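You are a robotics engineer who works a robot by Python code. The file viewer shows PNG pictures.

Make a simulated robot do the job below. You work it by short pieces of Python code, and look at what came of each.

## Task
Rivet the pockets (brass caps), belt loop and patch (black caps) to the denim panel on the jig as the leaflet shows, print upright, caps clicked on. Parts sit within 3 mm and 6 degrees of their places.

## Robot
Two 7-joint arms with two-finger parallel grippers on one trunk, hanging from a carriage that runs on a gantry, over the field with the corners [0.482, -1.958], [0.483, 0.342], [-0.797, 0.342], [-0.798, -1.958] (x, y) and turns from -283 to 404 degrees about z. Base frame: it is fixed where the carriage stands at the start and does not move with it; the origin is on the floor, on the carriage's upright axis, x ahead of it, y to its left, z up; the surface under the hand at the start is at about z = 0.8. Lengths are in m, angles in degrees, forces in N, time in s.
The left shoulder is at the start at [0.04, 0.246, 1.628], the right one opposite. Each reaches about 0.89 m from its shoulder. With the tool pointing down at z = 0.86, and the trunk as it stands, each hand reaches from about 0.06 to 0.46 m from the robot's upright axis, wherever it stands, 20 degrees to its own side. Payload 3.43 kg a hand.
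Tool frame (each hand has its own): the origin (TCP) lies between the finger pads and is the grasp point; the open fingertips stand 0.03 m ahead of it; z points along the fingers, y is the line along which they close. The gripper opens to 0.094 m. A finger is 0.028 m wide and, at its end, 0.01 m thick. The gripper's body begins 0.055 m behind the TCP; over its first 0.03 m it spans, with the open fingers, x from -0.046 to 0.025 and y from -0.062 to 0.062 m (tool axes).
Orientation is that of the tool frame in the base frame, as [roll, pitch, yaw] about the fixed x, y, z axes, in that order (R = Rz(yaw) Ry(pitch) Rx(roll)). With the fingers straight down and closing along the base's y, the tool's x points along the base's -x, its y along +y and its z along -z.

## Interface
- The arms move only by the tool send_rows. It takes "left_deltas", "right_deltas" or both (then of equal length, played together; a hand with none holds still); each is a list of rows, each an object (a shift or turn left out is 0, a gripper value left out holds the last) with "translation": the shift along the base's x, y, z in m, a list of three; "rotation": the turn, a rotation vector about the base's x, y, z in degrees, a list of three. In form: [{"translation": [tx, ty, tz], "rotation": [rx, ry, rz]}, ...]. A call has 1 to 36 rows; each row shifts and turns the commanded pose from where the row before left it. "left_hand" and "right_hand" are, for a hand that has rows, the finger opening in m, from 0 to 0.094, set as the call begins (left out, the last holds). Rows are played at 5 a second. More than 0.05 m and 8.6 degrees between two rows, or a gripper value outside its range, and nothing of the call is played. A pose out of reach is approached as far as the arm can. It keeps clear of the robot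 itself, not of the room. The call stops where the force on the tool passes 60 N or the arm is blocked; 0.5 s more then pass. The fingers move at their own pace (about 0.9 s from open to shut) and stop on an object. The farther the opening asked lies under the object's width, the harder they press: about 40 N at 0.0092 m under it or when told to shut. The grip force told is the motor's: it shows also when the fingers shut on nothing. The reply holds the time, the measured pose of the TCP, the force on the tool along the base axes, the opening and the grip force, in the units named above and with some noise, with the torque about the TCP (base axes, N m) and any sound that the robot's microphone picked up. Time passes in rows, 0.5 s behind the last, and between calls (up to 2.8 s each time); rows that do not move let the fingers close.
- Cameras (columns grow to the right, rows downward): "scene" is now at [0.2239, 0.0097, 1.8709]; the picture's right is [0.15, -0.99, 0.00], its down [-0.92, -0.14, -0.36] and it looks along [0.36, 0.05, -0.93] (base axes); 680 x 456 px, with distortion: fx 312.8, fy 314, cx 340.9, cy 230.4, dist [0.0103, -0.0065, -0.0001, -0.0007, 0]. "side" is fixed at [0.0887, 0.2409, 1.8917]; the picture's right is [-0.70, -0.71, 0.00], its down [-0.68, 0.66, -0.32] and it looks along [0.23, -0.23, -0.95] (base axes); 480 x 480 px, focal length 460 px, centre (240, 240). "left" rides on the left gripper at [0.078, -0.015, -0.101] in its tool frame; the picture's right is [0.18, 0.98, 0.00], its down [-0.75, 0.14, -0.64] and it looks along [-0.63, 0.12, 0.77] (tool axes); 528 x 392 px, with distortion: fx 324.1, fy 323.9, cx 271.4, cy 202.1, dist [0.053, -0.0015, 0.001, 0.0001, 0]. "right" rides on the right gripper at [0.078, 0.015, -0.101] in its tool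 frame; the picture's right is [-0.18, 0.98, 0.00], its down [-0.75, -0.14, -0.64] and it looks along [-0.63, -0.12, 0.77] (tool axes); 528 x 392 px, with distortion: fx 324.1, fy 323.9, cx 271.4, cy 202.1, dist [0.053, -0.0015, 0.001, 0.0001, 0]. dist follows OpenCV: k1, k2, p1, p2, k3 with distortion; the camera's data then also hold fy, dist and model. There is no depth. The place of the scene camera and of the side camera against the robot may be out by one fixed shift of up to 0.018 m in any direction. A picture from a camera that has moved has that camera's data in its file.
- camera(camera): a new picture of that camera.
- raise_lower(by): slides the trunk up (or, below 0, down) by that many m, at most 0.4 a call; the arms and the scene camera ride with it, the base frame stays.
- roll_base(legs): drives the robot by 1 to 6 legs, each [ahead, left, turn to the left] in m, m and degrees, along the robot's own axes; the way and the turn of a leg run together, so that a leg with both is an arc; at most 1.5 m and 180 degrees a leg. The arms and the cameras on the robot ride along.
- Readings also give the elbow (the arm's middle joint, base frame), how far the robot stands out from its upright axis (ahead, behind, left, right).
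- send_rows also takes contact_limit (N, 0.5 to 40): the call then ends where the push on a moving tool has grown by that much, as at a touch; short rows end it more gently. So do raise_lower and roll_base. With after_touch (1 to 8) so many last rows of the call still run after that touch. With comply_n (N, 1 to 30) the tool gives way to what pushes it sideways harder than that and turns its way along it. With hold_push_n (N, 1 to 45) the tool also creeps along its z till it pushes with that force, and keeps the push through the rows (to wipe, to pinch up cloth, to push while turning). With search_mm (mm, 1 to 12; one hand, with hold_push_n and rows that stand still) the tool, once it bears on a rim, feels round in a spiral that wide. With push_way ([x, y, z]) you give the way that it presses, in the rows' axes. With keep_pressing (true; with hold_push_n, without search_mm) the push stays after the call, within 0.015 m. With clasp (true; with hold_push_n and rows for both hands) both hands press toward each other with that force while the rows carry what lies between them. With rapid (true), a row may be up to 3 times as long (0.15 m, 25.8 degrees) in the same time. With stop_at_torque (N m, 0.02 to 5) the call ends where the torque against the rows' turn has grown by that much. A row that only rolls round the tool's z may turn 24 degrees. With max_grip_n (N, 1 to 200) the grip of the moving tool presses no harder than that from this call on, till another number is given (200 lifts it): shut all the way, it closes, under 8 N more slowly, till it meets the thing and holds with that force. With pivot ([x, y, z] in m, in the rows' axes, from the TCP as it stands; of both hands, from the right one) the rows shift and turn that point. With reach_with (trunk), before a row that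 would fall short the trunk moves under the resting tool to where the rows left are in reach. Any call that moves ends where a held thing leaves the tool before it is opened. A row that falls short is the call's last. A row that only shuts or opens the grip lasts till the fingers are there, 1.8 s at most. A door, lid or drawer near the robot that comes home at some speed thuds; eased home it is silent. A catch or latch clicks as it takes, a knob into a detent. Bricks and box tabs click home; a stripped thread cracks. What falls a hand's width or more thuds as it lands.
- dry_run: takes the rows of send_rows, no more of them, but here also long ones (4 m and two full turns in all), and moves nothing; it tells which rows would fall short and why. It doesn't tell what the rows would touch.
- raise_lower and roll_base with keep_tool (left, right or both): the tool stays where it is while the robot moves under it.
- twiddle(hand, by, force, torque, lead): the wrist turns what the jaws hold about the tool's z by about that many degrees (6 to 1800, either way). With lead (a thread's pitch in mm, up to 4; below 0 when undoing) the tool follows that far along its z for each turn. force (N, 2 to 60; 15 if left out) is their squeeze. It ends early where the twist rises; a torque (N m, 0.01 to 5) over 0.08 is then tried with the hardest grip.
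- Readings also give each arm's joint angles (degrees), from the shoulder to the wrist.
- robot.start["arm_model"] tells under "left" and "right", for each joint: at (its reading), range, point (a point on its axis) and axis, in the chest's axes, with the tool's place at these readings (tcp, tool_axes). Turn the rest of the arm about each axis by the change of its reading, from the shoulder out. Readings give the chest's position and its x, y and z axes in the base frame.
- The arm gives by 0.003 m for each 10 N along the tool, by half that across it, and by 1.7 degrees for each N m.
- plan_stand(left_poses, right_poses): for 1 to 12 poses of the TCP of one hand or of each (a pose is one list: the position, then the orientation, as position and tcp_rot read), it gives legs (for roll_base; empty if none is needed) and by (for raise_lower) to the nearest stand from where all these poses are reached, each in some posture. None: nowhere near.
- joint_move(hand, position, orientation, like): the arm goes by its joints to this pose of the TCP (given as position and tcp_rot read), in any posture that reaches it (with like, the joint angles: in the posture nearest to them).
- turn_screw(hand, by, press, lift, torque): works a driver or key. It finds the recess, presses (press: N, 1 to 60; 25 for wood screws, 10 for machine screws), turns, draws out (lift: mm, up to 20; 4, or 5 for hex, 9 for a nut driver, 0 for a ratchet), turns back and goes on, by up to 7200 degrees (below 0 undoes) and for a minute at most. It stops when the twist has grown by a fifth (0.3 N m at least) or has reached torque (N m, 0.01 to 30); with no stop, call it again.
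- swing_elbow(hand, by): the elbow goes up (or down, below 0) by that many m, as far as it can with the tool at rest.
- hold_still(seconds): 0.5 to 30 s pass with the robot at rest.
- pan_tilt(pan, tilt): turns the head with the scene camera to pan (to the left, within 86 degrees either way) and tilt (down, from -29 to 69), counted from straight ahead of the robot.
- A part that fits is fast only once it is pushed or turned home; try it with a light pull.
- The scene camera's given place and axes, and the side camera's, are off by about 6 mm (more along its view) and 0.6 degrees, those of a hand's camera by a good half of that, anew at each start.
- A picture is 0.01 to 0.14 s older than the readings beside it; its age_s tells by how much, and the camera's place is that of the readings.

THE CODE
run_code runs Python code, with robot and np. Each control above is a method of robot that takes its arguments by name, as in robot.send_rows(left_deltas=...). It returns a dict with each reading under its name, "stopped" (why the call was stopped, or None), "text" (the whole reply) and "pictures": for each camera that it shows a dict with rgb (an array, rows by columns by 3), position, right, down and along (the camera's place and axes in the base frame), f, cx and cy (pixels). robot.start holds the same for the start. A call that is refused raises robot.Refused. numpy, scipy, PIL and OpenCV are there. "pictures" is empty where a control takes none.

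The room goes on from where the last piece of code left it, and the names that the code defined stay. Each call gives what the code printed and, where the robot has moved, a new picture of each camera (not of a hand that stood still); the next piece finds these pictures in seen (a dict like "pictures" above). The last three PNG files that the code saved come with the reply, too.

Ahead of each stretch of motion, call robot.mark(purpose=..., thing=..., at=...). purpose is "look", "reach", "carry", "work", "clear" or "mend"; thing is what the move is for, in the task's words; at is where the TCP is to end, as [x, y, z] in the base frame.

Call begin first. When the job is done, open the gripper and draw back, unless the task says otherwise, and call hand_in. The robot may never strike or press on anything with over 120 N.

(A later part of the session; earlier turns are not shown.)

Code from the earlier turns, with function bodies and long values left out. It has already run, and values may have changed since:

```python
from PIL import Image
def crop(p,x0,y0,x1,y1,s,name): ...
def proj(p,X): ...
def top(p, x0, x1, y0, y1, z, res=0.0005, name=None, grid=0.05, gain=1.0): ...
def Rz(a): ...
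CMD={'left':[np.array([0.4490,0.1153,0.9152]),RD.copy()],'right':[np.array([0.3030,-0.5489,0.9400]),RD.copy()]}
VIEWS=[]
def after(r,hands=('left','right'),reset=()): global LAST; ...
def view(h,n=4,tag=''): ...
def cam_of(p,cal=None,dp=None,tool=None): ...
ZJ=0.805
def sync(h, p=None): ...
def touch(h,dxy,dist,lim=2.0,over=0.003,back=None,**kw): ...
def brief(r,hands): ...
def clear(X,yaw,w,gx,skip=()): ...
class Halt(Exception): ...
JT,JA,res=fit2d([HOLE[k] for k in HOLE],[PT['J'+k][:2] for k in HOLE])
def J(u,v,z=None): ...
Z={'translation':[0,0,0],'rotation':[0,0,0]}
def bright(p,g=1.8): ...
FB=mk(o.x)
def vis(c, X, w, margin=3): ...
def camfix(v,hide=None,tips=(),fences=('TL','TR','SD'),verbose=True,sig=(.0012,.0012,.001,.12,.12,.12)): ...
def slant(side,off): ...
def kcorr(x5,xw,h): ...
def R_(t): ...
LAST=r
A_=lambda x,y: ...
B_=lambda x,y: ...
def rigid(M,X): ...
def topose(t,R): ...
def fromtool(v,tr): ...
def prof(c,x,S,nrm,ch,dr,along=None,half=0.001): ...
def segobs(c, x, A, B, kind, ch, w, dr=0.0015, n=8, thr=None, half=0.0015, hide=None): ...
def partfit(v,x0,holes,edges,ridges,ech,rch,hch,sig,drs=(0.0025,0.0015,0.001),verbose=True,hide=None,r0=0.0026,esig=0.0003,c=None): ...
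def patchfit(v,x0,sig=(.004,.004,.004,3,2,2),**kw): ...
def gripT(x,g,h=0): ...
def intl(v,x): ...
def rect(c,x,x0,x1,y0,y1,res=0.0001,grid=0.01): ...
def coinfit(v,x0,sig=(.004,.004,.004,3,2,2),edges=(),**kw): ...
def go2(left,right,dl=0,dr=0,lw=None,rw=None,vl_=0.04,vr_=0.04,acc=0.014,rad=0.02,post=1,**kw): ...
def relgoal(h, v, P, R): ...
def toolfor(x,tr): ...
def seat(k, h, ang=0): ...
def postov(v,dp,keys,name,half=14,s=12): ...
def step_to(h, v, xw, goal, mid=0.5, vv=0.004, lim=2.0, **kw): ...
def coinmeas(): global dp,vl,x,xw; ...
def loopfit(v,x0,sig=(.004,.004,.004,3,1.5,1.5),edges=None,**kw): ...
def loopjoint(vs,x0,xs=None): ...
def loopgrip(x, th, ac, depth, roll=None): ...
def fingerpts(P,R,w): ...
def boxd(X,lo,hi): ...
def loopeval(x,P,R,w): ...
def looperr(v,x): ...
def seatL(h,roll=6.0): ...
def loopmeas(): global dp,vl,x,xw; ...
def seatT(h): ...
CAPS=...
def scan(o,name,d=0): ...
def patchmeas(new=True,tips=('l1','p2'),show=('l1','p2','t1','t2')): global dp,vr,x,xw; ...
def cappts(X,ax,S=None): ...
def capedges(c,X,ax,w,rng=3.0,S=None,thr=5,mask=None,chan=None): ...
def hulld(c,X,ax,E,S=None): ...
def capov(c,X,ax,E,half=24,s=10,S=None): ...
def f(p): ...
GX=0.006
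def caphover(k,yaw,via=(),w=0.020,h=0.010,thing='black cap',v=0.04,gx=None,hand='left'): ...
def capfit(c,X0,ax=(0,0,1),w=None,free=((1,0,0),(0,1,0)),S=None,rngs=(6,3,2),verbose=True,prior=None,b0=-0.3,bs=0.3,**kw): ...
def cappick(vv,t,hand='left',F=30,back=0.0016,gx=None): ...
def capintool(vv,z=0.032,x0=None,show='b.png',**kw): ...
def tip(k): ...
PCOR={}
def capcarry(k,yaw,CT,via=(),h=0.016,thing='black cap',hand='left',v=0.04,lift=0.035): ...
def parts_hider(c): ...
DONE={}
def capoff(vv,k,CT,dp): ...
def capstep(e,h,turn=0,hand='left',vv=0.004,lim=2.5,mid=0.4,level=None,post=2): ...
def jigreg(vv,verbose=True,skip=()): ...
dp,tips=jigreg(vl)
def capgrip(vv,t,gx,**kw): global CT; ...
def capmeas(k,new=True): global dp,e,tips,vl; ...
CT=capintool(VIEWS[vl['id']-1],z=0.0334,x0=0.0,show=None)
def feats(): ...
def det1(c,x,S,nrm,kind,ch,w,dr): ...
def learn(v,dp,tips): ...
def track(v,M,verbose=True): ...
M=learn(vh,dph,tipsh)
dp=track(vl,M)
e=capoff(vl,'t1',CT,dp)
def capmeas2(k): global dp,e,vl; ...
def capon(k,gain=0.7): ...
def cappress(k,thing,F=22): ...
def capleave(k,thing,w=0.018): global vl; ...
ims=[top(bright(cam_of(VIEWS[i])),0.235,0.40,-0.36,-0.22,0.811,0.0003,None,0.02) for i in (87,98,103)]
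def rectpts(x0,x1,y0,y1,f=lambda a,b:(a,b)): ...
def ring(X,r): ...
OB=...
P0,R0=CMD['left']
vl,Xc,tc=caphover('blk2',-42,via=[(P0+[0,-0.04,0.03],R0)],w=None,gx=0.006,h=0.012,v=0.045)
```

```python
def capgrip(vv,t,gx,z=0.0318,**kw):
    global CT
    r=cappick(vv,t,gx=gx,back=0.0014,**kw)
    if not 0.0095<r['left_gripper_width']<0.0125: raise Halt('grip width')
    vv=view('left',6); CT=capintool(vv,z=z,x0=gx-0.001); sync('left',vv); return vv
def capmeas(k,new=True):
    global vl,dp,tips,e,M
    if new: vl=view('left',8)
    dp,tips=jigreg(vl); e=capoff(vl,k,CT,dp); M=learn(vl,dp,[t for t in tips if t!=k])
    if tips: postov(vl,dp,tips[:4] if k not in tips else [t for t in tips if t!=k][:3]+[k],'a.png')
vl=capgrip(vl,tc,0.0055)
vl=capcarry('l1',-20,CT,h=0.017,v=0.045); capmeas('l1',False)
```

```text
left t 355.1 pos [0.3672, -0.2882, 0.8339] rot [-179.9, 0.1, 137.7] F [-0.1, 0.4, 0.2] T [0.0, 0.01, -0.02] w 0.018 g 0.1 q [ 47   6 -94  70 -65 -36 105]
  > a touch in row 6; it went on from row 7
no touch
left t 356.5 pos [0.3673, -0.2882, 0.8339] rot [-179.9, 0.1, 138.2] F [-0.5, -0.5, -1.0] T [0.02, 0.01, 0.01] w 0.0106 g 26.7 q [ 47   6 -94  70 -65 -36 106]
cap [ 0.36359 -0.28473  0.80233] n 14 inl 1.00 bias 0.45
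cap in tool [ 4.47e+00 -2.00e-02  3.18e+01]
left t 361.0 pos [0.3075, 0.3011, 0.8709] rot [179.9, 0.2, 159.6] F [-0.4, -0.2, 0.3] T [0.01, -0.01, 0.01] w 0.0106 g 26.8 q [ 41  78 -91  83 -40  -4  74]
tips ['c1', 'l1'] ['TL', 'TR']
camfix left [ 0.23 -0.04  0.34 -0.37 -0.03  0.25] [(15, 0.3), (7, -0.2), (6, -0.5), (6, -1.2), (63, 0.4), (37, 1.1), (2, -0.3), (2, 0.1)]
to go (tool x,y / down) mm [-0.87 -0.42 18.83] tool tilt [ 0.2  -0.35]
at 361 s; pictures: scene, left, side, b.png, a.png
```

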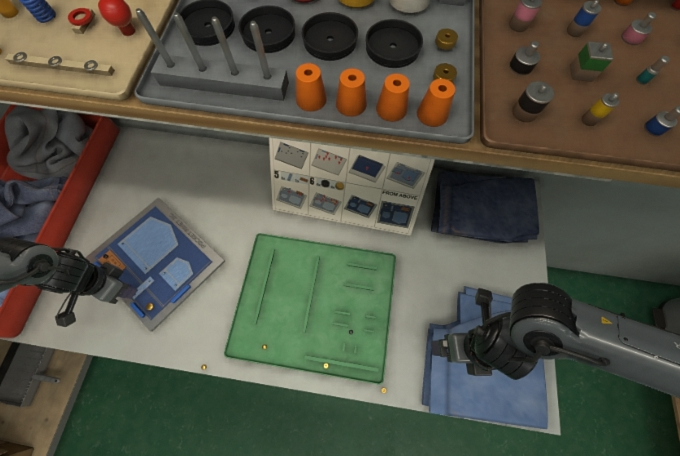

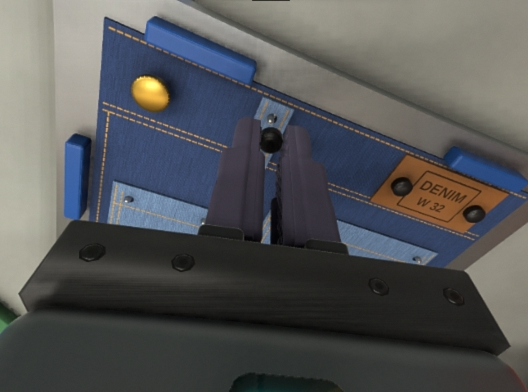

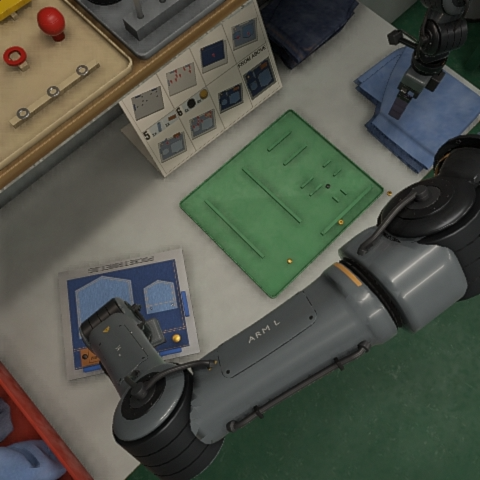

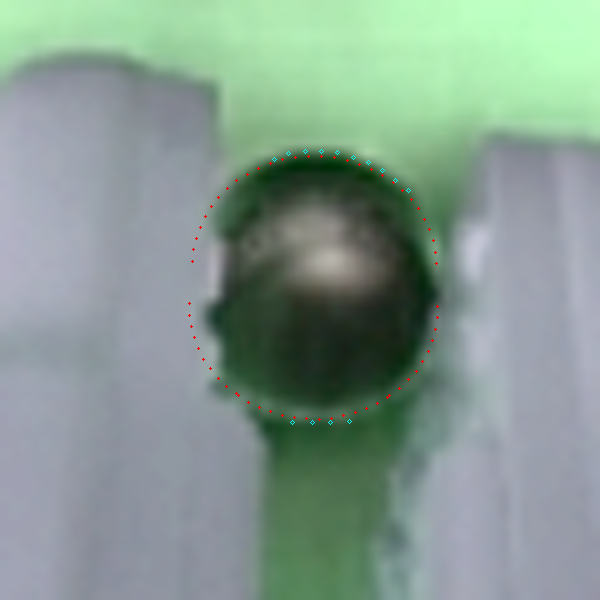

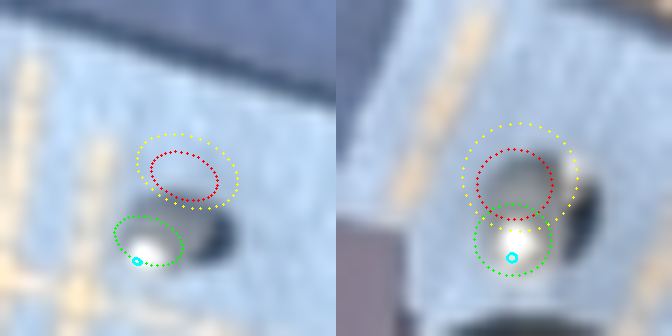

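```python
def jigreg(vv,verbose=True,skip=()):
    c=cam_of(vv); tips=[k for k in ('c1','c2','l1','l2','p1','p2','t1','t2') if k not in DONE and k not in skip and vis(c,tip(k),vv['w'],4)[0] and np.linalg.norm(proj(c,tip(k))[0]-proj(c,c['P']+c['R']@(CT-[0,0,0.003]))[0])>15]
    fences=[k for k in ('TL','TR','SD') if vis(c,np.array([J(FB[k][i],FB[k][j],ZJ+0.012) for i in (0,3) for j in (1,4)]),vv['w'],1).sum()>=3 and np.linalg.norm(J((FB[k][0]+FB[k][3])/2,(FB[k][1]+FB[k][4])/2,ZJ)[:2]-c['P'][:2])<0.08]
    sg=(.0015,.0015,.0012,.12,.12,.2); d0=camfix(vv,parts_hider(c),tips=tips,fences=(),verbose=verbose,sig=sg)
    dp=camfix(vv,parts_hider(c),tips=tips,fences=fences,verbose=verbose,sig=sg) if fences else d0
    if verbose: print('tips',tips,fences)
    if np.abs(dp[3:]).max()>0.3 or np.linalg.norm(dp[:3]-d0[:3])>0.001: dp=d0
    if np.linalg.norm(dp[:3])>0.0035: raise Halt('registration doubtful')
    return dp,tips
t2_=capintool(vl,z=0.0318,x0=CT[0]); CT=np.r_[(CT[0]+0.0001+t2_[0])/2,0.0,0.0318] if abs(t2_[0]-CT[0])<0.0006 else CT
capmeas('l1',False)
r=capstep(e,0.0028,vv=0.006); print(r.get('left_mean force')); capmeas2('l1')
```

```text
cap [0.30369 0.30235 0.8385 ] n 18 inl 0.94 bias -0.14
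cap in tool [4.78e+00 3.00e-02 3.18e+01]
camfix left [ 0.27 -0.82  0.23 -0.01  0.02  0.04] [(14, 0.1), (8, -0.1), (7, -0.1), (6, -0.1), (2, 0.6), (2, 0.5)]
camfix left [ 0.68 -0.48 -0.1  -0.2   0.07 -0.05] [(14, -0.2), (8, -0.1), (7, -0.2), (6, -0.8), (62, 0.2), (2, 0.3), (2, 0.1)]
tips ['c1', 'l1'] ['TL']
to go (tool x,y / down) mm [-0.65 -0.31 18.41] tool tilt [ 0.1  -0.18]
left t 363.0 pos [0.3098, 0.2982, 0.8546] rot [179.9, 0.2, 159.6] F [-0.5, 0.0, -0.9] T [-0.01, 0.02, 0.0] w 0.0106 g 26.5 q [ 40  76 -92  80 -38  -3  73]
[-0.24, 0.19, 0.1]
track [ 0.65  0.97 -0.92 -0.3   0.04 -0.14] inl 65 of 65 learnt 68 sd [0.1  0.19 0.1 ]
to go (tool x,y / down) mm [ 0.75 -0.75  1.79] tool tilt [ 0.17 -0.27]
at 363 s; pictures: scene, left, side, b.png, a.png
```

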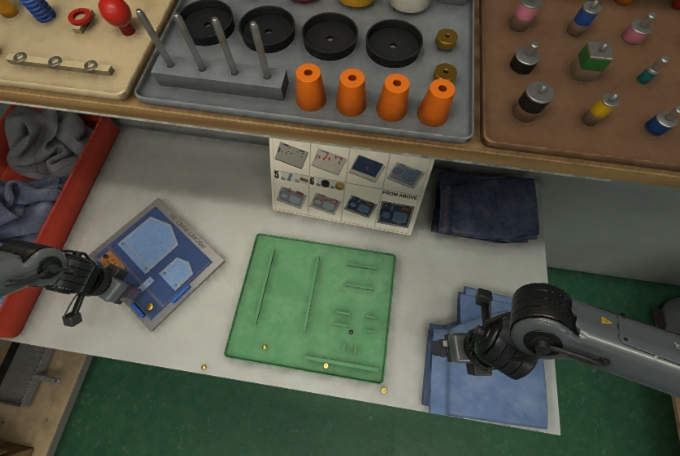

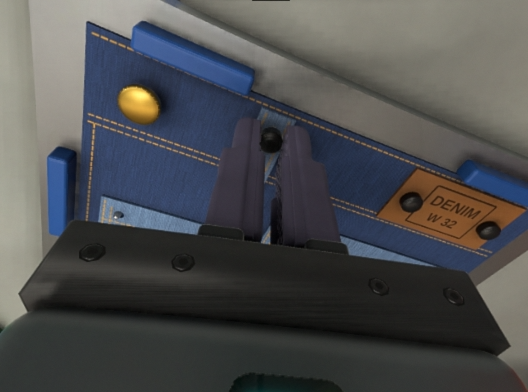

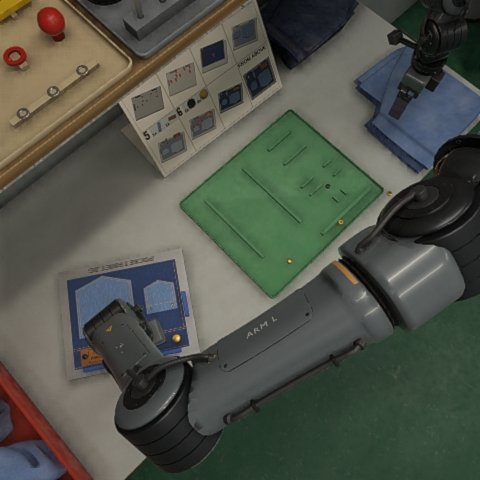

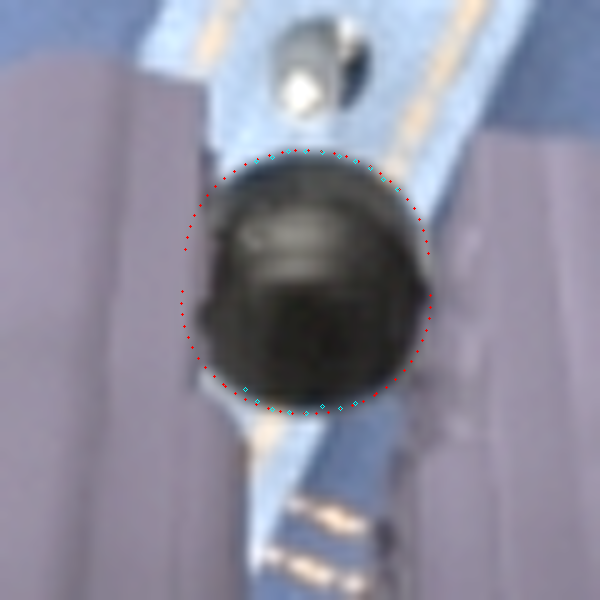

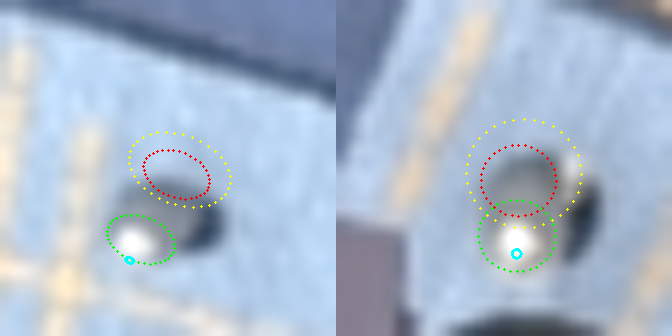

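```python
def capfinish(k,name,thing,gain=0.7,F=22):
    r=capon(k,gain)
    if e[2]<0.0028: raise Halt('not on the post')
    if cappress(k,thing,F): DONE[k]=name; capleave(k,thing)
    else: crop(bright(vl),200,70,340,190,7,'c.png'); print('NO SNAP')
e=e+CMD['left'][1]@[-0.0002,-0.0001,0]
capfinish('l1','blk2','black cap')
```

```text
left t 364.4 pos [0.3101, 0.2983, 0.8491] rot [179.8, 0.2, 159.5] F [0.7, 1.1, 0.1] T [-0.03, -0.02, 0.02] w 0.0106 g 26.7 q [ 40  75 -92  80 -38  -3  73]
track [-0.21  0.44 -0.6  -0.3   0.14 -0.08] inl 58 of 58 learnt 68 sd [0.09 0.18 0.09]
to go (tool x,y / down) mm [ 0.16  0.69 -3.2 ] tool tilt [ 0.12 -0.21]
left t 365.8 pos [0.3101, 0.2995, 0.8472] rot [-179.9, 0.1, 159.5] F [-3.9, -3.9, 21.6] T [-0.06, 0.15, 0.02] w 0.0107 g 26.4 q [ 39  74 -92  79 -38  -3  73]
  > heard: snap
track [ 0.09 -0.2  -0.65 -0.25  0.15 -0.13] inl 59 of 59 learnt 68 sd [0.09 0.17 0.11]
to go (tool x,y / down) mm [ 0.4   0.03 -6.19] tool tilt [-0.15 -0.37]
left t 366.8 pos [0.3101, 0.2991, 0.8473] rot [179.8, 0.1, 159.5] F [-0.3, 1.3, 2.5] T [0.0, 0.02, 0.01] w 0.0107 g 27.5 q [ 39  74 -92  79 -38  -3  73]
left t 369.0 pos [0.3092, 0.2981, 0.8661] rot [179.8, 0.2, 159.5] F [-0.1, -0.4, -0.2] T [0.0, 0.0, 0.01] w 0.0175 g 0.2 q [ 40  77 -90  82 -40  -4  73]
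at 369 s; pictures: scene, left, side, c.png
```

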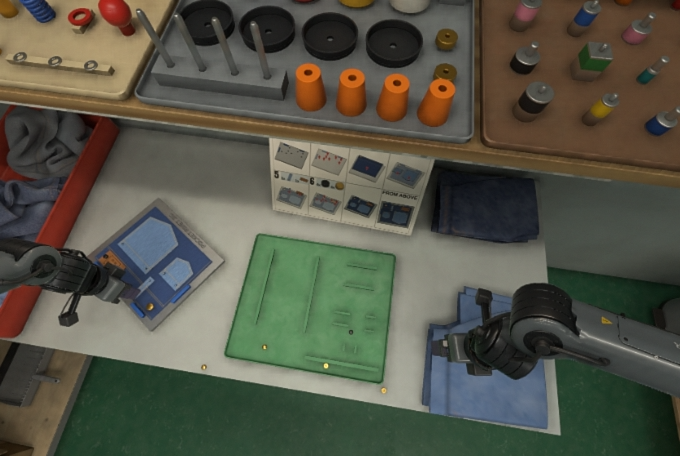

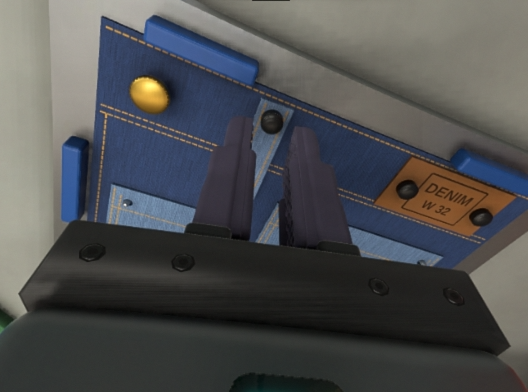

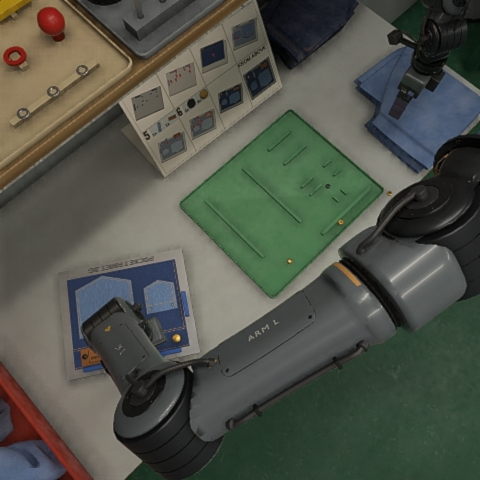

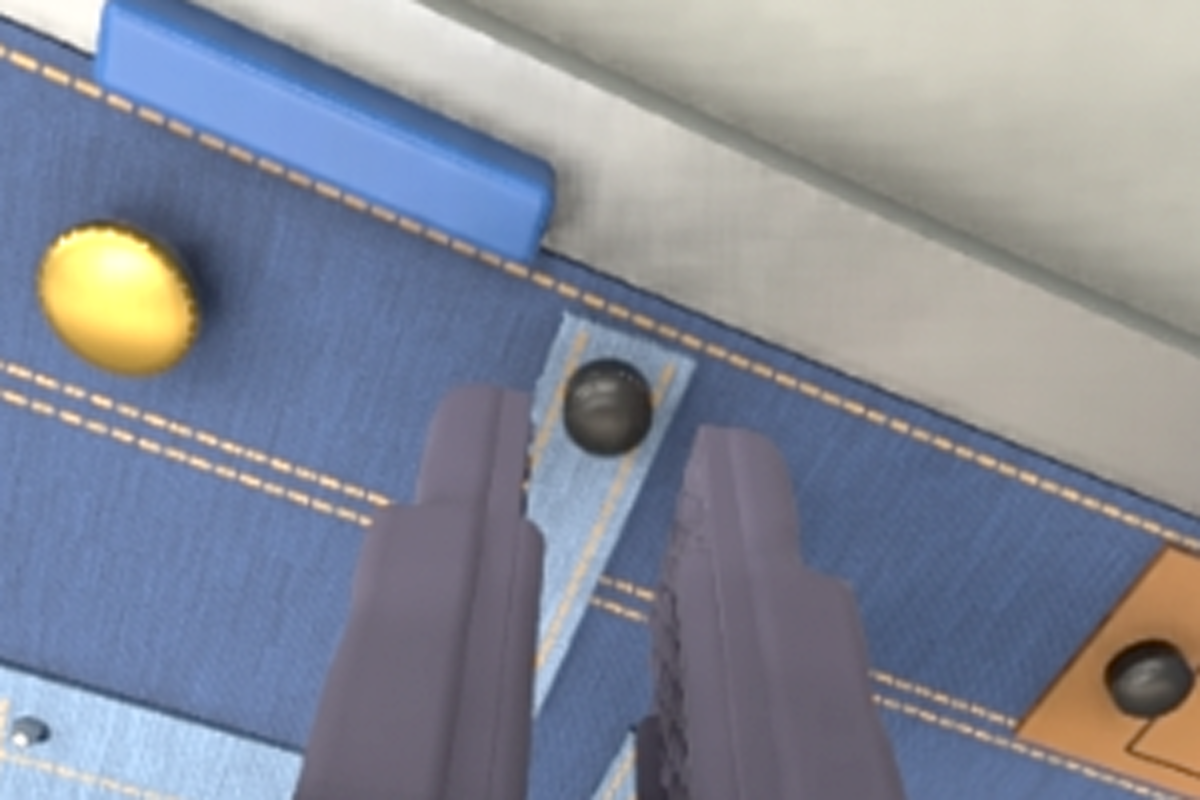

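```python
P0,R0=CMD['left']
vl,Xc,tc=caphover('blk3',-135,via=[(P0+[0,-0.04,0.03],Rz(-8)@R0)],w=None,gx=0.0075,h=0.012,v=0.045)
top(bright(cam_of(vl)),0.25,0.34,-0.33,-0.24,0.811,0.00015,'b.png',0.01); print(cam_of(vl)['P'],clear(Xc,-135,0.018,tc[0]))
```

```text
left t 373.5 pos [0.291, -0.2932, 0.8462] rot [-179.6, -0.2, 45.3] F [0.2, -0.5, -0.1] T [0.02, -0.04, 0.01] w 0.0175 g 0.0 q [  49    6 -103   83  -67  -38   30]
cap [ 0.29753 -0.28813  0.8035 ] n 48 inl 1.00 bias -0.12
cap in tool [ 8.56  1.12 42.26]
[ 0.29082344 -0.2937036   0.84574257] (np.float64(0.006753847547410326), 'D')
at 374 s; pictures: scene, left, side, a.png, b.png
```

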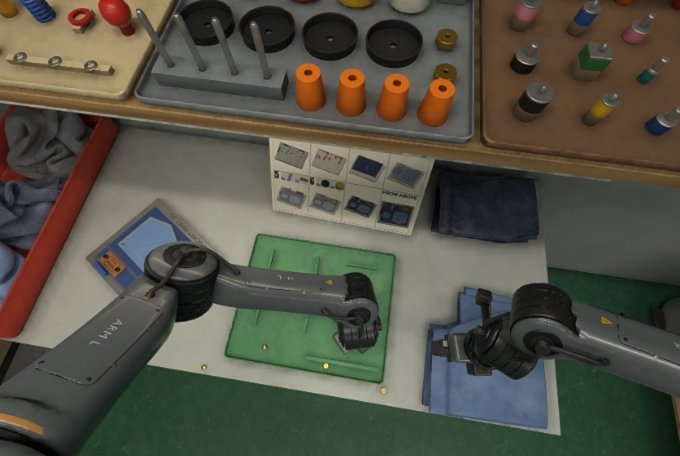

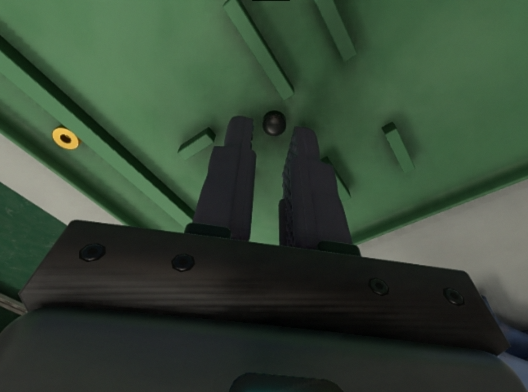

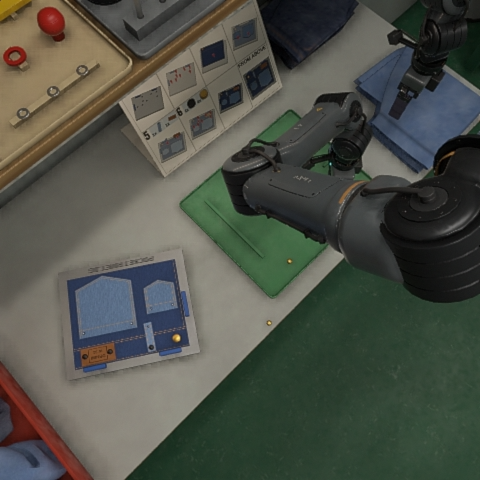

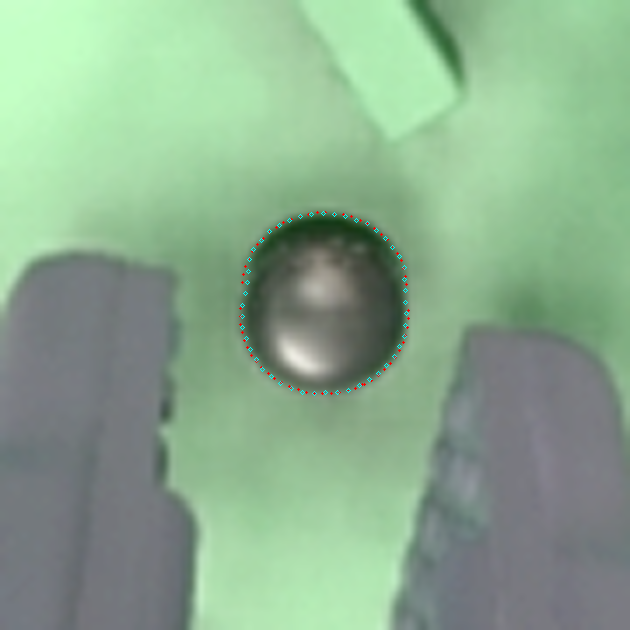

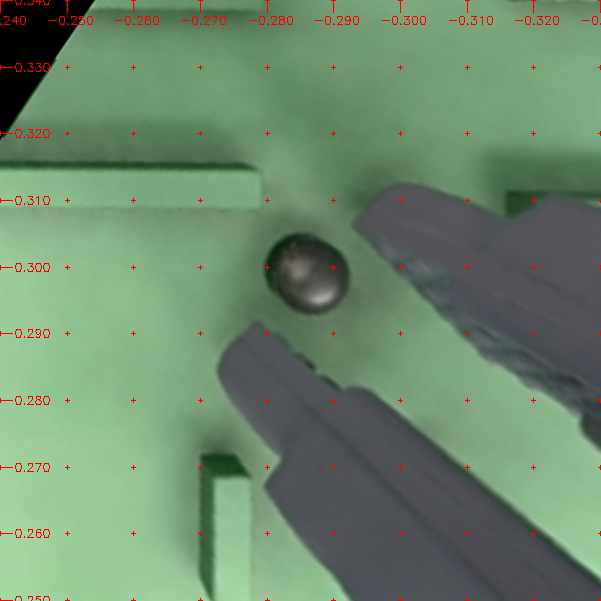

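```python
vb2=vl
def cappick(vv,t,hand='left',F=30,back=0.0016,gx=None):
    gx=GX if gx is None else gx
    c=cam_of(vv); d=c['R']@[t[0]-gx,t[1],0]
    r=touch(hand,d[:2],t[2]-0.030,lim=2.0,over=0.003,back=back)
    if not r['stopped'] and 'a touch' not in r['text']: raise Halt('no touch')
    if abs(r[hand+'_position'][2]-(c['P'][2]-(t[2]-0.030)))>0.0035: raise Halt('touched at the wrong height')
    r=robot.send_rows(**{hand+'_deltas':[Z]*3,hand+'_hand':0.0},max_grip_n=F); after(r); brief(r,[hand]); return r
vl=capgrip(vl,tc,0.0075)
vl=capcarry('l2',-135,CT,h=0.017,v=0.045); print(CT); t2_=capintool(vl,z=0.0318,x0=CT[0]); capmeas('l2',False)
```

```text
left t 375.6 pos [0.2924, -0.2943, 0.8349] rot [-179.7, -0.2, 45.4] F [0.5, 0.7, 0.0] T [0.01, -0.03, 0.02] w 0.0175 g 0.0 q [  48    6 -104   81  -65  -38   27]
  > a touch in row 6; it went on from row 7
left t 377.0 pos [0.2925, -0.2942, 0.8349] rot [-179.7, -0.2, 45.4] F [0.4, -0.1, -0.4] T [-0.01, -0.03, 0.0] w 0.0107 g 26.7 q [  48    6 -104   81  -65  -38   27]
cap [ 0.29759 -0.28894  0.80237] n 18 inl 1.00 bias 0.04
cap in tool [ 7.3   0.06 31.8 ]
left t 381.3 pos [0.3405, 0.2702, 0.8695] rot [179.7, 0.3, 44.8] F [-0.1, -0.1, -0.2] T [0.04, 0.0, 0.01] w 0.0107 g 27.5 q [  58   74 -108   84  -40   -4  -35]
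[7.29877043e-03 5.60774754e-05 3.18000000e-02]
cap [0.34507 0.27389 0.83746] n 18 inl 1.00 bias -0.04
cap in tool [ 7.25  0.1  31.8 ]
camfix left [-0.16  1.47  0.26 -0.07 -0.06  0.03] [(9, 0.1), (2, -0.3), (2, -0.2), (7, -0.1), (2, -0.2), (2, -0.1), (2, -0.8)]
camfix left [-0.23  1.65  0.   -0.13 -0.15 -0.04] [(7, -0.0), (2, -0.4), (2, -0.4), (7, -0.2), (44, 0.0), (2, 0.0), (2, 0.2), (2, -0.6)]
tips ['c2', 'l2', 'p1'] ['TL']
to go (tool x,y / down) mm [ 0.22  0.34 17.46] tool tilt [ 0.22 -0.5 ]
at 381 s; pictures: scene, left, side, b.png, a.png
```

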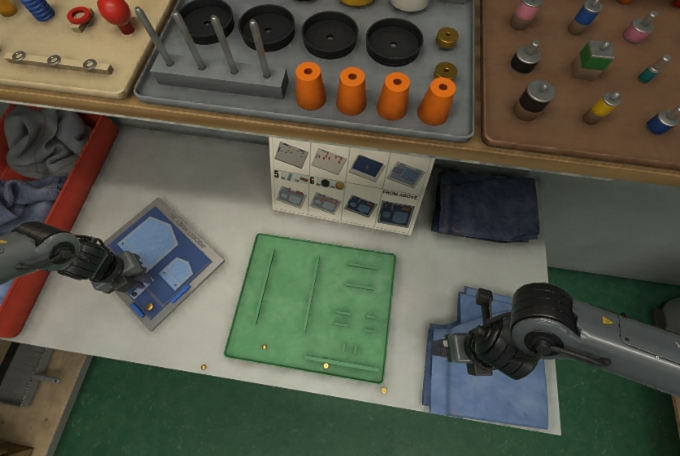

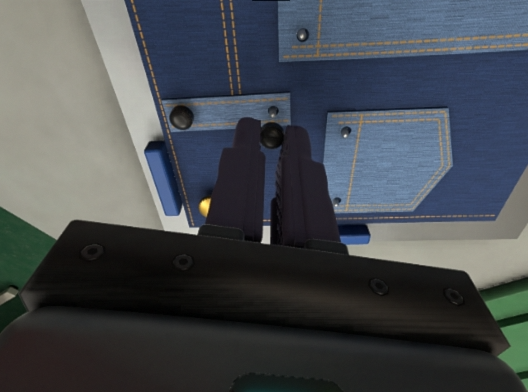

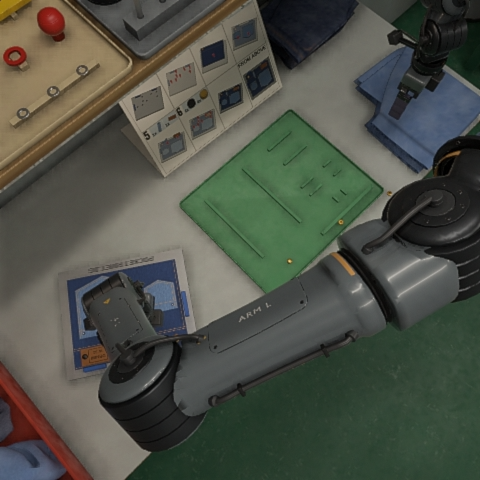

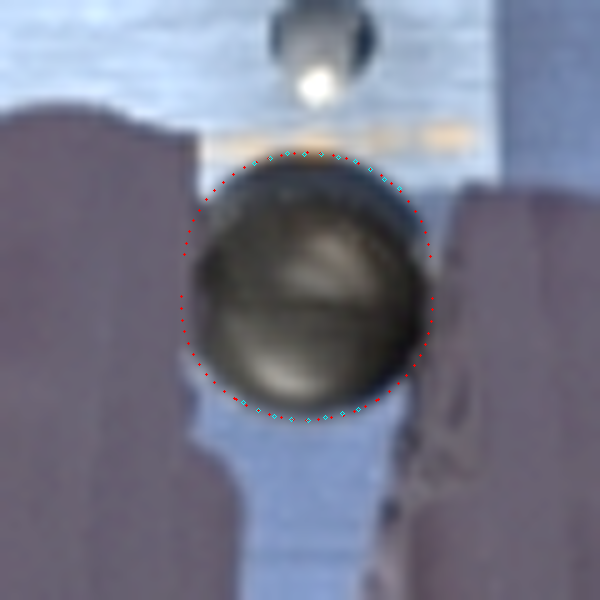

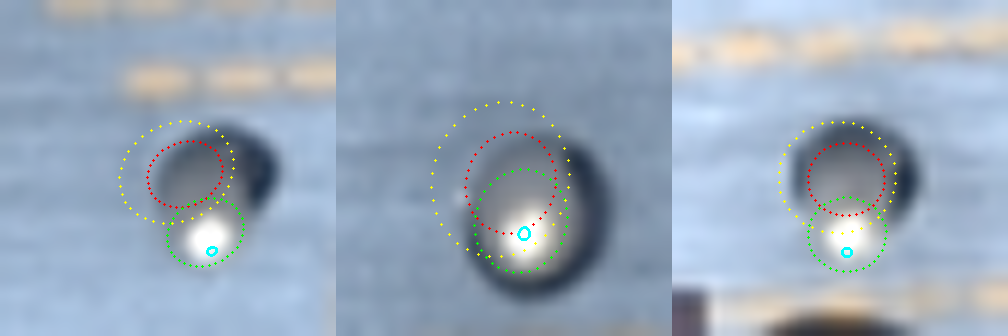

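```python
r=capstep(e,0.0028,vv=0.006); capmeas2('l2')
if np.linalg.norm(e[:2])>0.0018 or not -0.005<e[2]<-0.001: raise Halt('recheck')
capfinish('l2','blk3','black cap')
```

```text
left t 383.3 pos [0.3417, 0.2709, 0.8555] rot [179.7, 0.3, 44.8] F [-0.4, 1.0, 0.3] T [0.03, 0.01, 0.01] w 0.0107 g 27.2 q [  56   71 -108   81  -38   -3  -35]
track [-0.01  0.23  0.07 -0.13 -0.14 -0.05] inl 61 of 62 learnt 68 sd [0.07 0.06 0.11]
to go (tool x,y / down) mm [-0.45 -0.26  2.79] tool tilt [ 0.23 -0.54]
left t 384.8 pos [0.3415, 0.2704, 0.8481] rot [179.7, 0.2, 44.8] F [0.2, -0.1, 1.4] T [-0.01, 0.01, -0.03] w 0.0107 g 26.8 q [  55   70 -109   80  -37   -2  -35]
track [-0.64  0.38 -0.13 -0.17 -0.17 -0.01] inl 60 of 60 learnt 68 sd [0.07 0.05 0.11]
to go (tool x,y / down) mm [-0.83 -0.09 -3.84] tool tilt [ 0.27 -0.52]
left t 386.2 pos [0.3408, 0.2708, 0.847] rot [179.7, 0.3, 44.8] F [-5.5, -3.5, 21.7] T [0.02, 0.05, 0.02] w 0.0107 g 27.2 q [  55   70 -108   79  -37   -2  -35]
  > heard: snap
track [ 0.5  -0.3  -0.3  -0.15 -0.14  0.  ] inl 60 of 60 learnt 68 sd [0.06 0.05 0.11]
to go (tool x,y / down) mm [-1.31 -0.21 -6.13] tool tilt [ 0.13 -0.49]
left t 387.2 pos [0.3406, 0.2707, 0.8471] rot [179.6, 0.2, 44.9] F [-0.2, 0.4, 2.3] T [0.01, 0.02, 0.0] w 0.0107 g 27.2 q [  55   70 -108   79  -37   -2  -35]
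left t 389.6 pos [0.341, 0.2706, 0.8651] rot [179.7, 0.3, 44.9] F [0.4, -0.2, 0.1] T [-0.01, 0.0, -0.02] w 0.0177 g 0.0 q [  56   73 -108   83  -39   -3  -35]
at 390 s; pictures: scene, left, side, c.png
```

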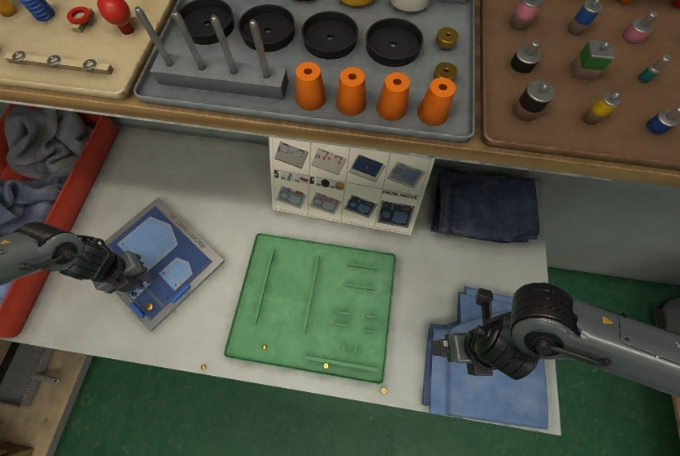

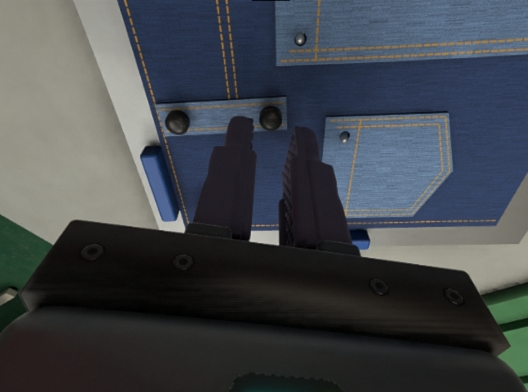

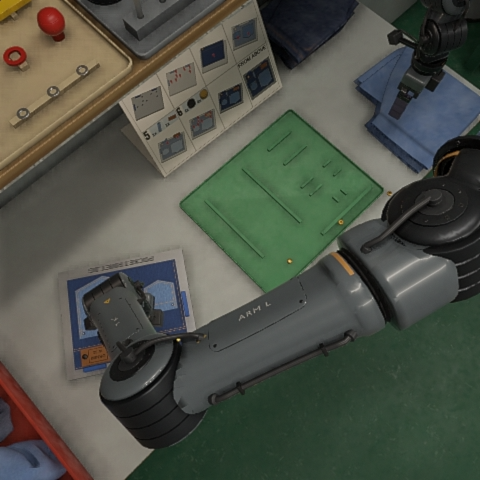

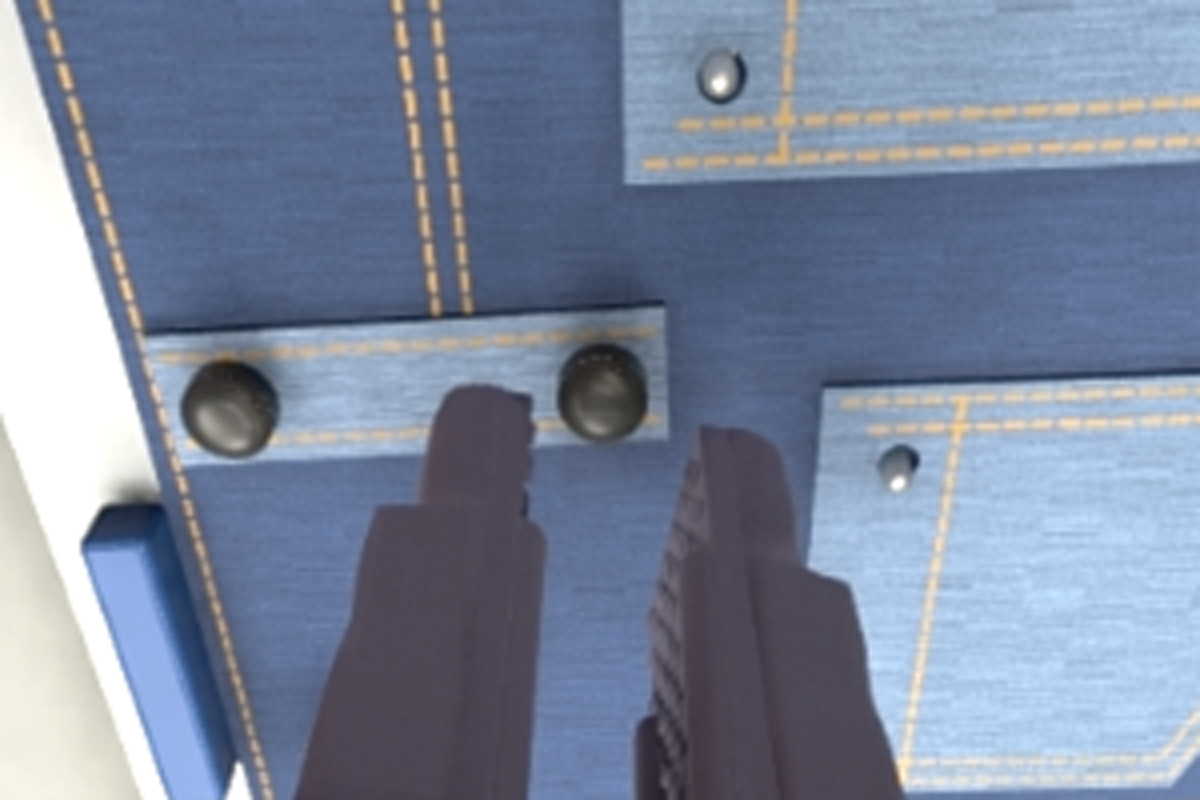

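```python
CAPS['br0']=(0.158,0.068,0.800)
P0,R0=CMD['left']
vl,Xc,tc=caphover('br0',-155,via=[(P0+[-0.015,-0.02,0.025],R0)],w=None,gx=0.005,h=0.011,thing='brass cap')
```

```text
left t 392.5 pos [0.1543, 0.0655, 0.8406] rot [-179.7, -0.1, 24.7] F [-0.6, -0.2, -0.1] T [0.02, 0.0, -0.03] w 0.0177 g 0.1 q [  42   70 -118  116  -20  -40  -42]
cap [0.15852 0.06878 0.8    ] n 38 inl 0.79 bias 0.08
cap in tool [ 5.53 -1.17 41.  ]
at 393 s; pictures: scene, left, side, a.png
```

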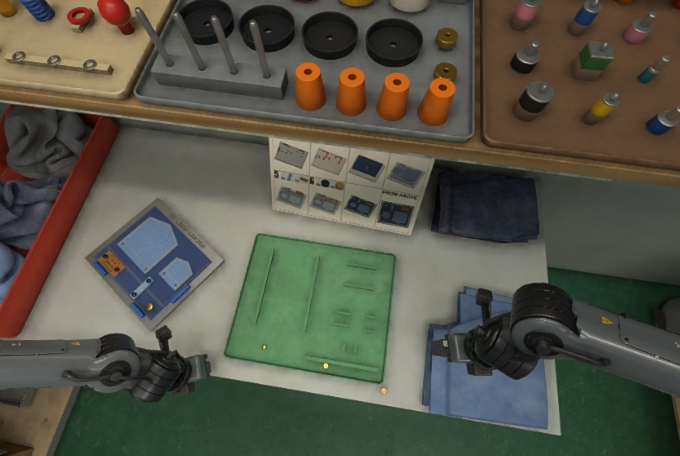

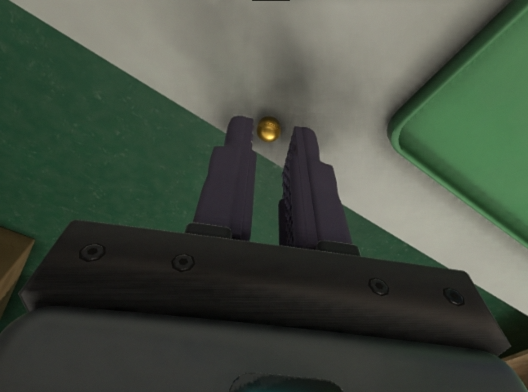

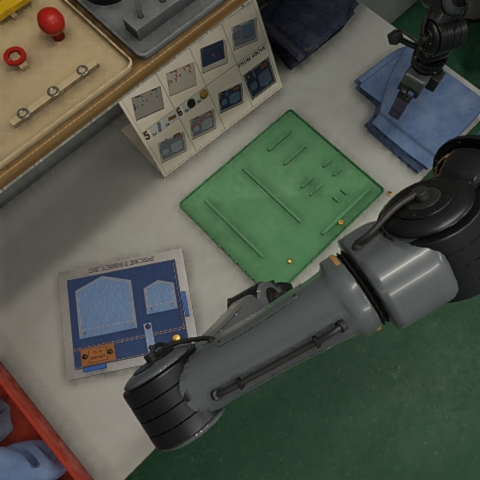

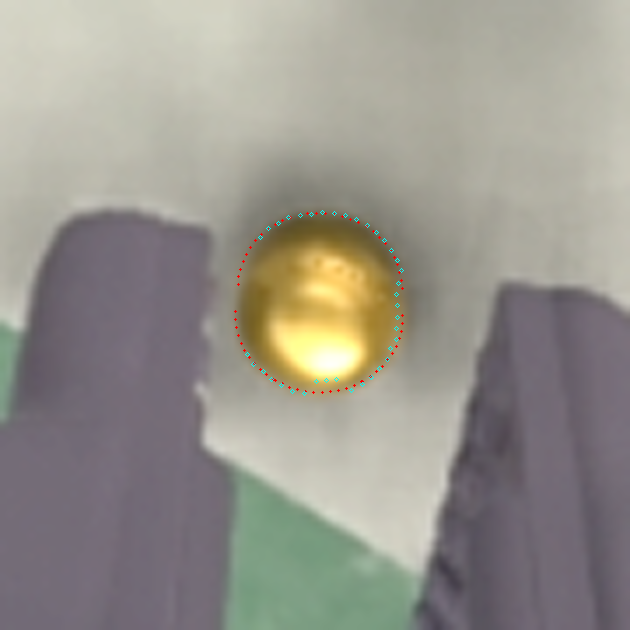

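```python
def capgrip(vv,t,gx,z=0.0318,chan=None,**kw):
    global CT
    r=cappick(vv,t,gx=gx,back=0.0014,**kw)
    if not 0.0095<r['left_gripper_width']<0.0125: raise Halt('grip width')
    vv=view('left',6); CT=capintool(vv,z=z,x0=gx-0.001,chan=chan,thr=3); sync('left',vv); return vv
BR=(0.7,0.3,-1)
vl=capgrip(vl,tc,0.0055,chan=BR)
vl=capcarry('p1',-140,CT,h=0.017,thing='brass cap'); print(CT); t2_=capintool(vl,z=0.0318,x0=CT[0],chan=BR,thr=3); capmeas('p1',False)
```

```text
left t 394.8 pos [0.1532, 0.0677, 0.8318] rot [-179.7, -0.2, 24.7] F [-0.3, -1.1, 0.3] T [-0.01, -0.02, 0.01] w 0.0177 g 0.1 q [  41   68 -118  114  -19  -40  -43]
  > a touch in row 6; it went on from row 7
left t 396.0 pos [0.1533, 0.0677, 0.8319] rot [-179.7, -0.2, 24.7] F [-1.1, 0.0, -0.6] T [-0.02, 0.01, 0.01] w 0.0105 g 27.9 q [  41   68 -118  114  -19  -40  -43]
few edges 1
cap in tool [4.04e+00 2.00e-02 3.18e+01]
left t 399.3 pos [0.3736, 0.2964, 0.8689] rot [-179.8, 0.0, 40.1] F [0.0, -0.7, 0.5] T [0.0, -0.04, -0.01] w 0.0105 g 27.8 q [  57   69 -105   73  -42    1  -44]
[4.03747725e-03 2.45948210e-05 3.18000000e-02]
cap [0.37726 0.30001 0.83723] n 17 inl 0.88 bias -0.30
cap in tool [ 4.98e+00 -1.00e-02  3.18e+01]
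camfix left [ 0.15  0.57 -0.26 -0.08 -0.04  0.02] [(7, 0.2), (4, -0.1), (4, -0.1), (4, -0.1), (2, -1.0)]
tips ['p1'] []
to go (tool x,y / down) mm [-0.34  1.02 16.97] tool tilt [-0.07  0.05]
at 399 s; pictures: scene, left, side, b.png, a.png
```

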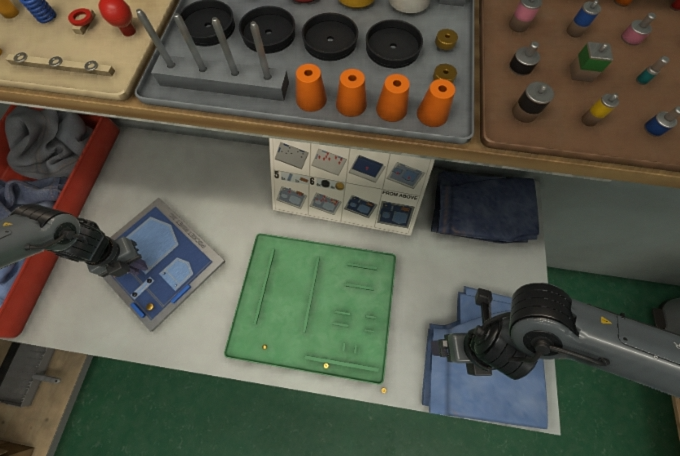

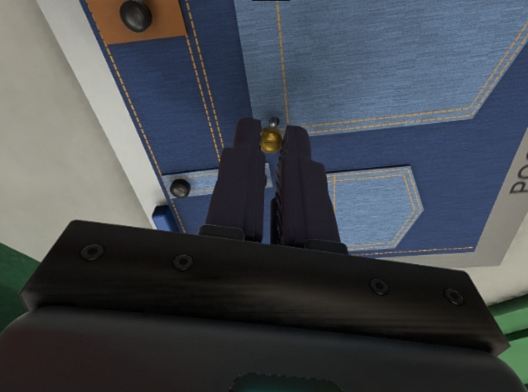

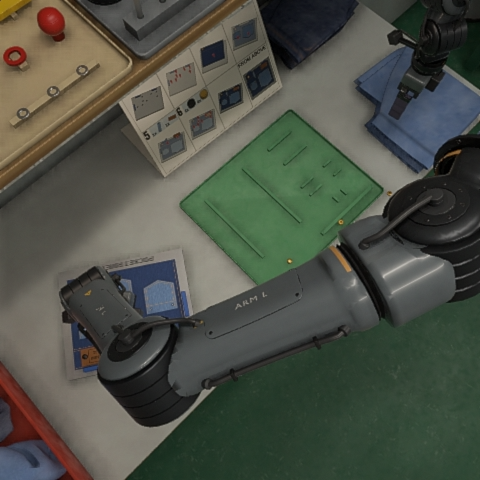

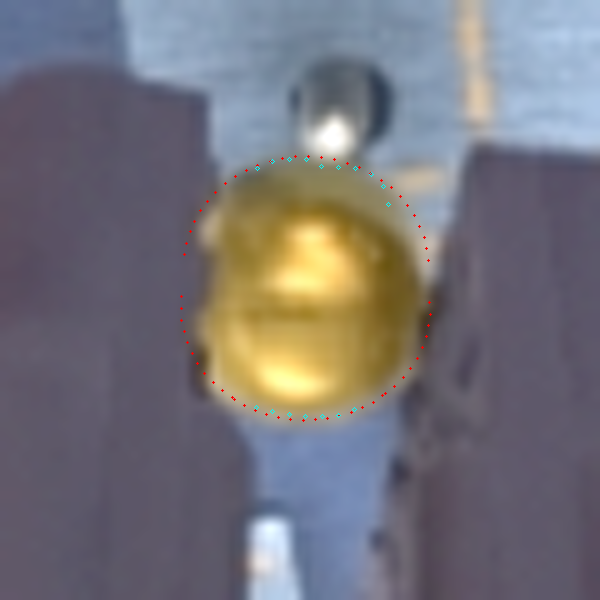

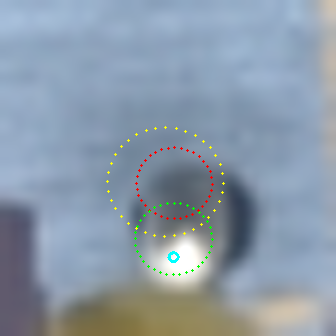

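```python
CT=np.array([0.0050,0,0.0318]); d=CMD['left'][1]@[-0.0003,0.0001,0]; PCOR['p1']=(Rz(-JA)@d)[:2]
e=capoff(vl,'p1',CT,dp); r=capstep(e*[0.85,0.85,1],0.0028,vv=0.006); capmeas2('p1')
if np.linalg.norm(e[:2])>0.0018 or not -0.005<e[2]<-0.001: raise Halt('recheck')
capfinish('p1','br0','brass cap')
```

```text
to go (tool x,y / down) mm [-1.6   1.14 16.97] tool tilt [-0.07  0.05]
left t 401.3 pos [0.3737, 0.293, 0.8532] rot [-179.8, 0.0, 40.1] F [-0.3, 0.0, -0.6] T [-0.01, 0.01, -0.01] w 0.0105 g 27.9 q [  55   67 -106   70  -41    2  -43]
track [ 0.3   0.29  0.54 -0.05 -0.09 -0.01] inl 43 of 43 learnt 46 sd [0.1  0.12 0.16]
to go (tool x,y / down) mm [ 0.32 -1.85  1.82] tool tilt [-0.02  0.09]
Traceback (most recent call last):
  File "code166", line 4, in <module>
    if np.linalg.norm(e[:2])>0.0018 or not -0.005<e[2]<-0.001: raise Halt('recheck')
                                                               ^^^^^^^^^^^^^^^^^^^^^
Halt: recheck
at 401 s; pictures: scene, left, side
```

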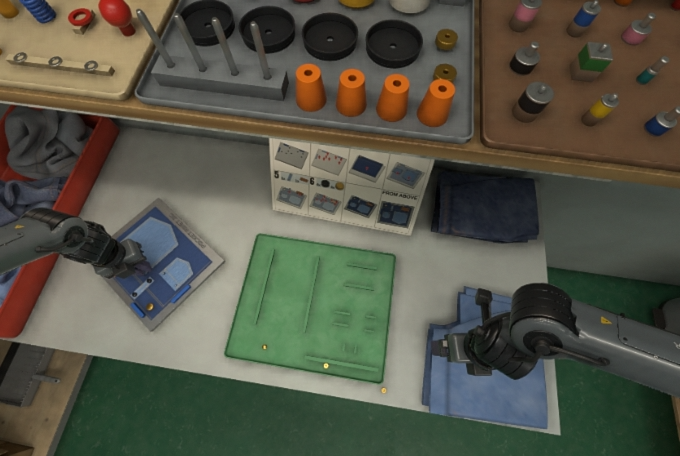

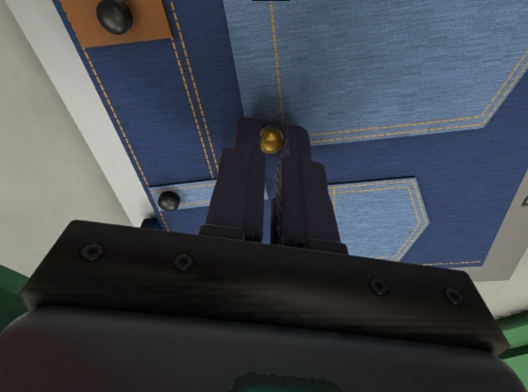

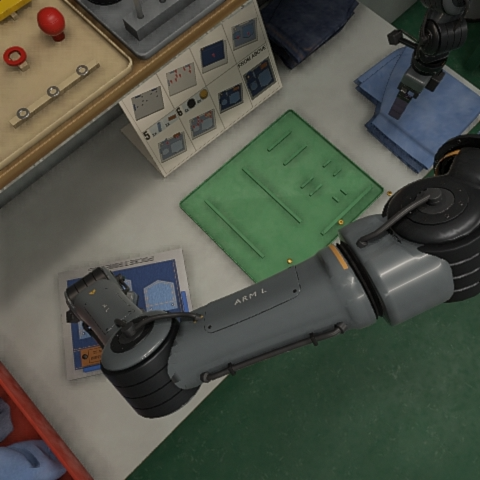

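```python
r=capstep(e*[0.55,0.55,1],0.0006,vv=0.001,post=1); capmeas2('p1')
if np.linalg.norm(e[:2])>0.0013: raise Halt('recheck')
capfinish('p1','br0','brass cap',gain=0.5)
```

```text
left t 402.3 pos [0.3732, 0.2959, 0.8538] rot [-179.8, 0.0, 40.1] F [-0.2, 0.5, -0.9] T [-0.01, -0.02, 0.0] w 0.0105 g 27.6 q [  55   67 -106   70  -41    2  -43]
track [ 0.18 -0.41 -0.38 -0.08 -0.04  0.05] inl 43 of 43 learnt 46 sd [0.1  0.12 0.15]
to go (tool x,y / down) mm [-0.1  -0.41  1.3 ] tool tilt [-0.06  0.04]
left t 403.5 pos [0.3743, 0.2951, 0.8485] rot [-179.8, 0.0, 40.1] F [-0.4, 0.5, 2.2] T [0.01, 0.01, 0.02] w 0.0105 g 28.4 q [  54   66 -106   69  -40    2  -43]
track [-0.35  0.28  0.38 -0.09 -0.03 -0.01] inl 41 of 41 learnt 46 sd [0.1  0.11 0.15]
to go (tool x,y / down) mm [ 0.19 -0.54 -3.45] tool tilt [-0.    0.01]
left t 404.9 pos [0.3733, 0.2959, 0.846] rot [-179.9, 0.0, 40.1] F [-3.0, -3.0, 20.9] T [-0.03, 0.02, -0.04] w 0.0105 g 27.8 q [  54   66 -105   69  -40    2  -44]
  > heard: snap
track [-0.05 -0.25  0.14 -0.11 -0.03  0.03] inl 42 of 42 learnt 46 sd [0.1  0.11 0.15]
to go (tool x,y / down) mm [-0.65 -0.4  -6.01] tool tilt [ 0.02 -0.12]
left t 405.9 pos [0.3728, 0.296, 0.846] rot [-179.8, 0.0, 40.1] F [-0.5, -0.1, 3.2] T [-0.01, -0.01, -0.01] w 0.0105 g 27.8 q [  54   66 -105   69  -40    2  -44]
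left t 408.4 pos [0.3726, 0.2962, 0.8655] rot [179.6, 0.2, 40.0] F [0.7, 0.2, 0.5] T [-0.02, 0.01, -0.02] w 0.0173 g 0.0 q [  56   69 -104   72  -42    2  -44]
at 408 s; pictures: scene, left, side, c.png
```

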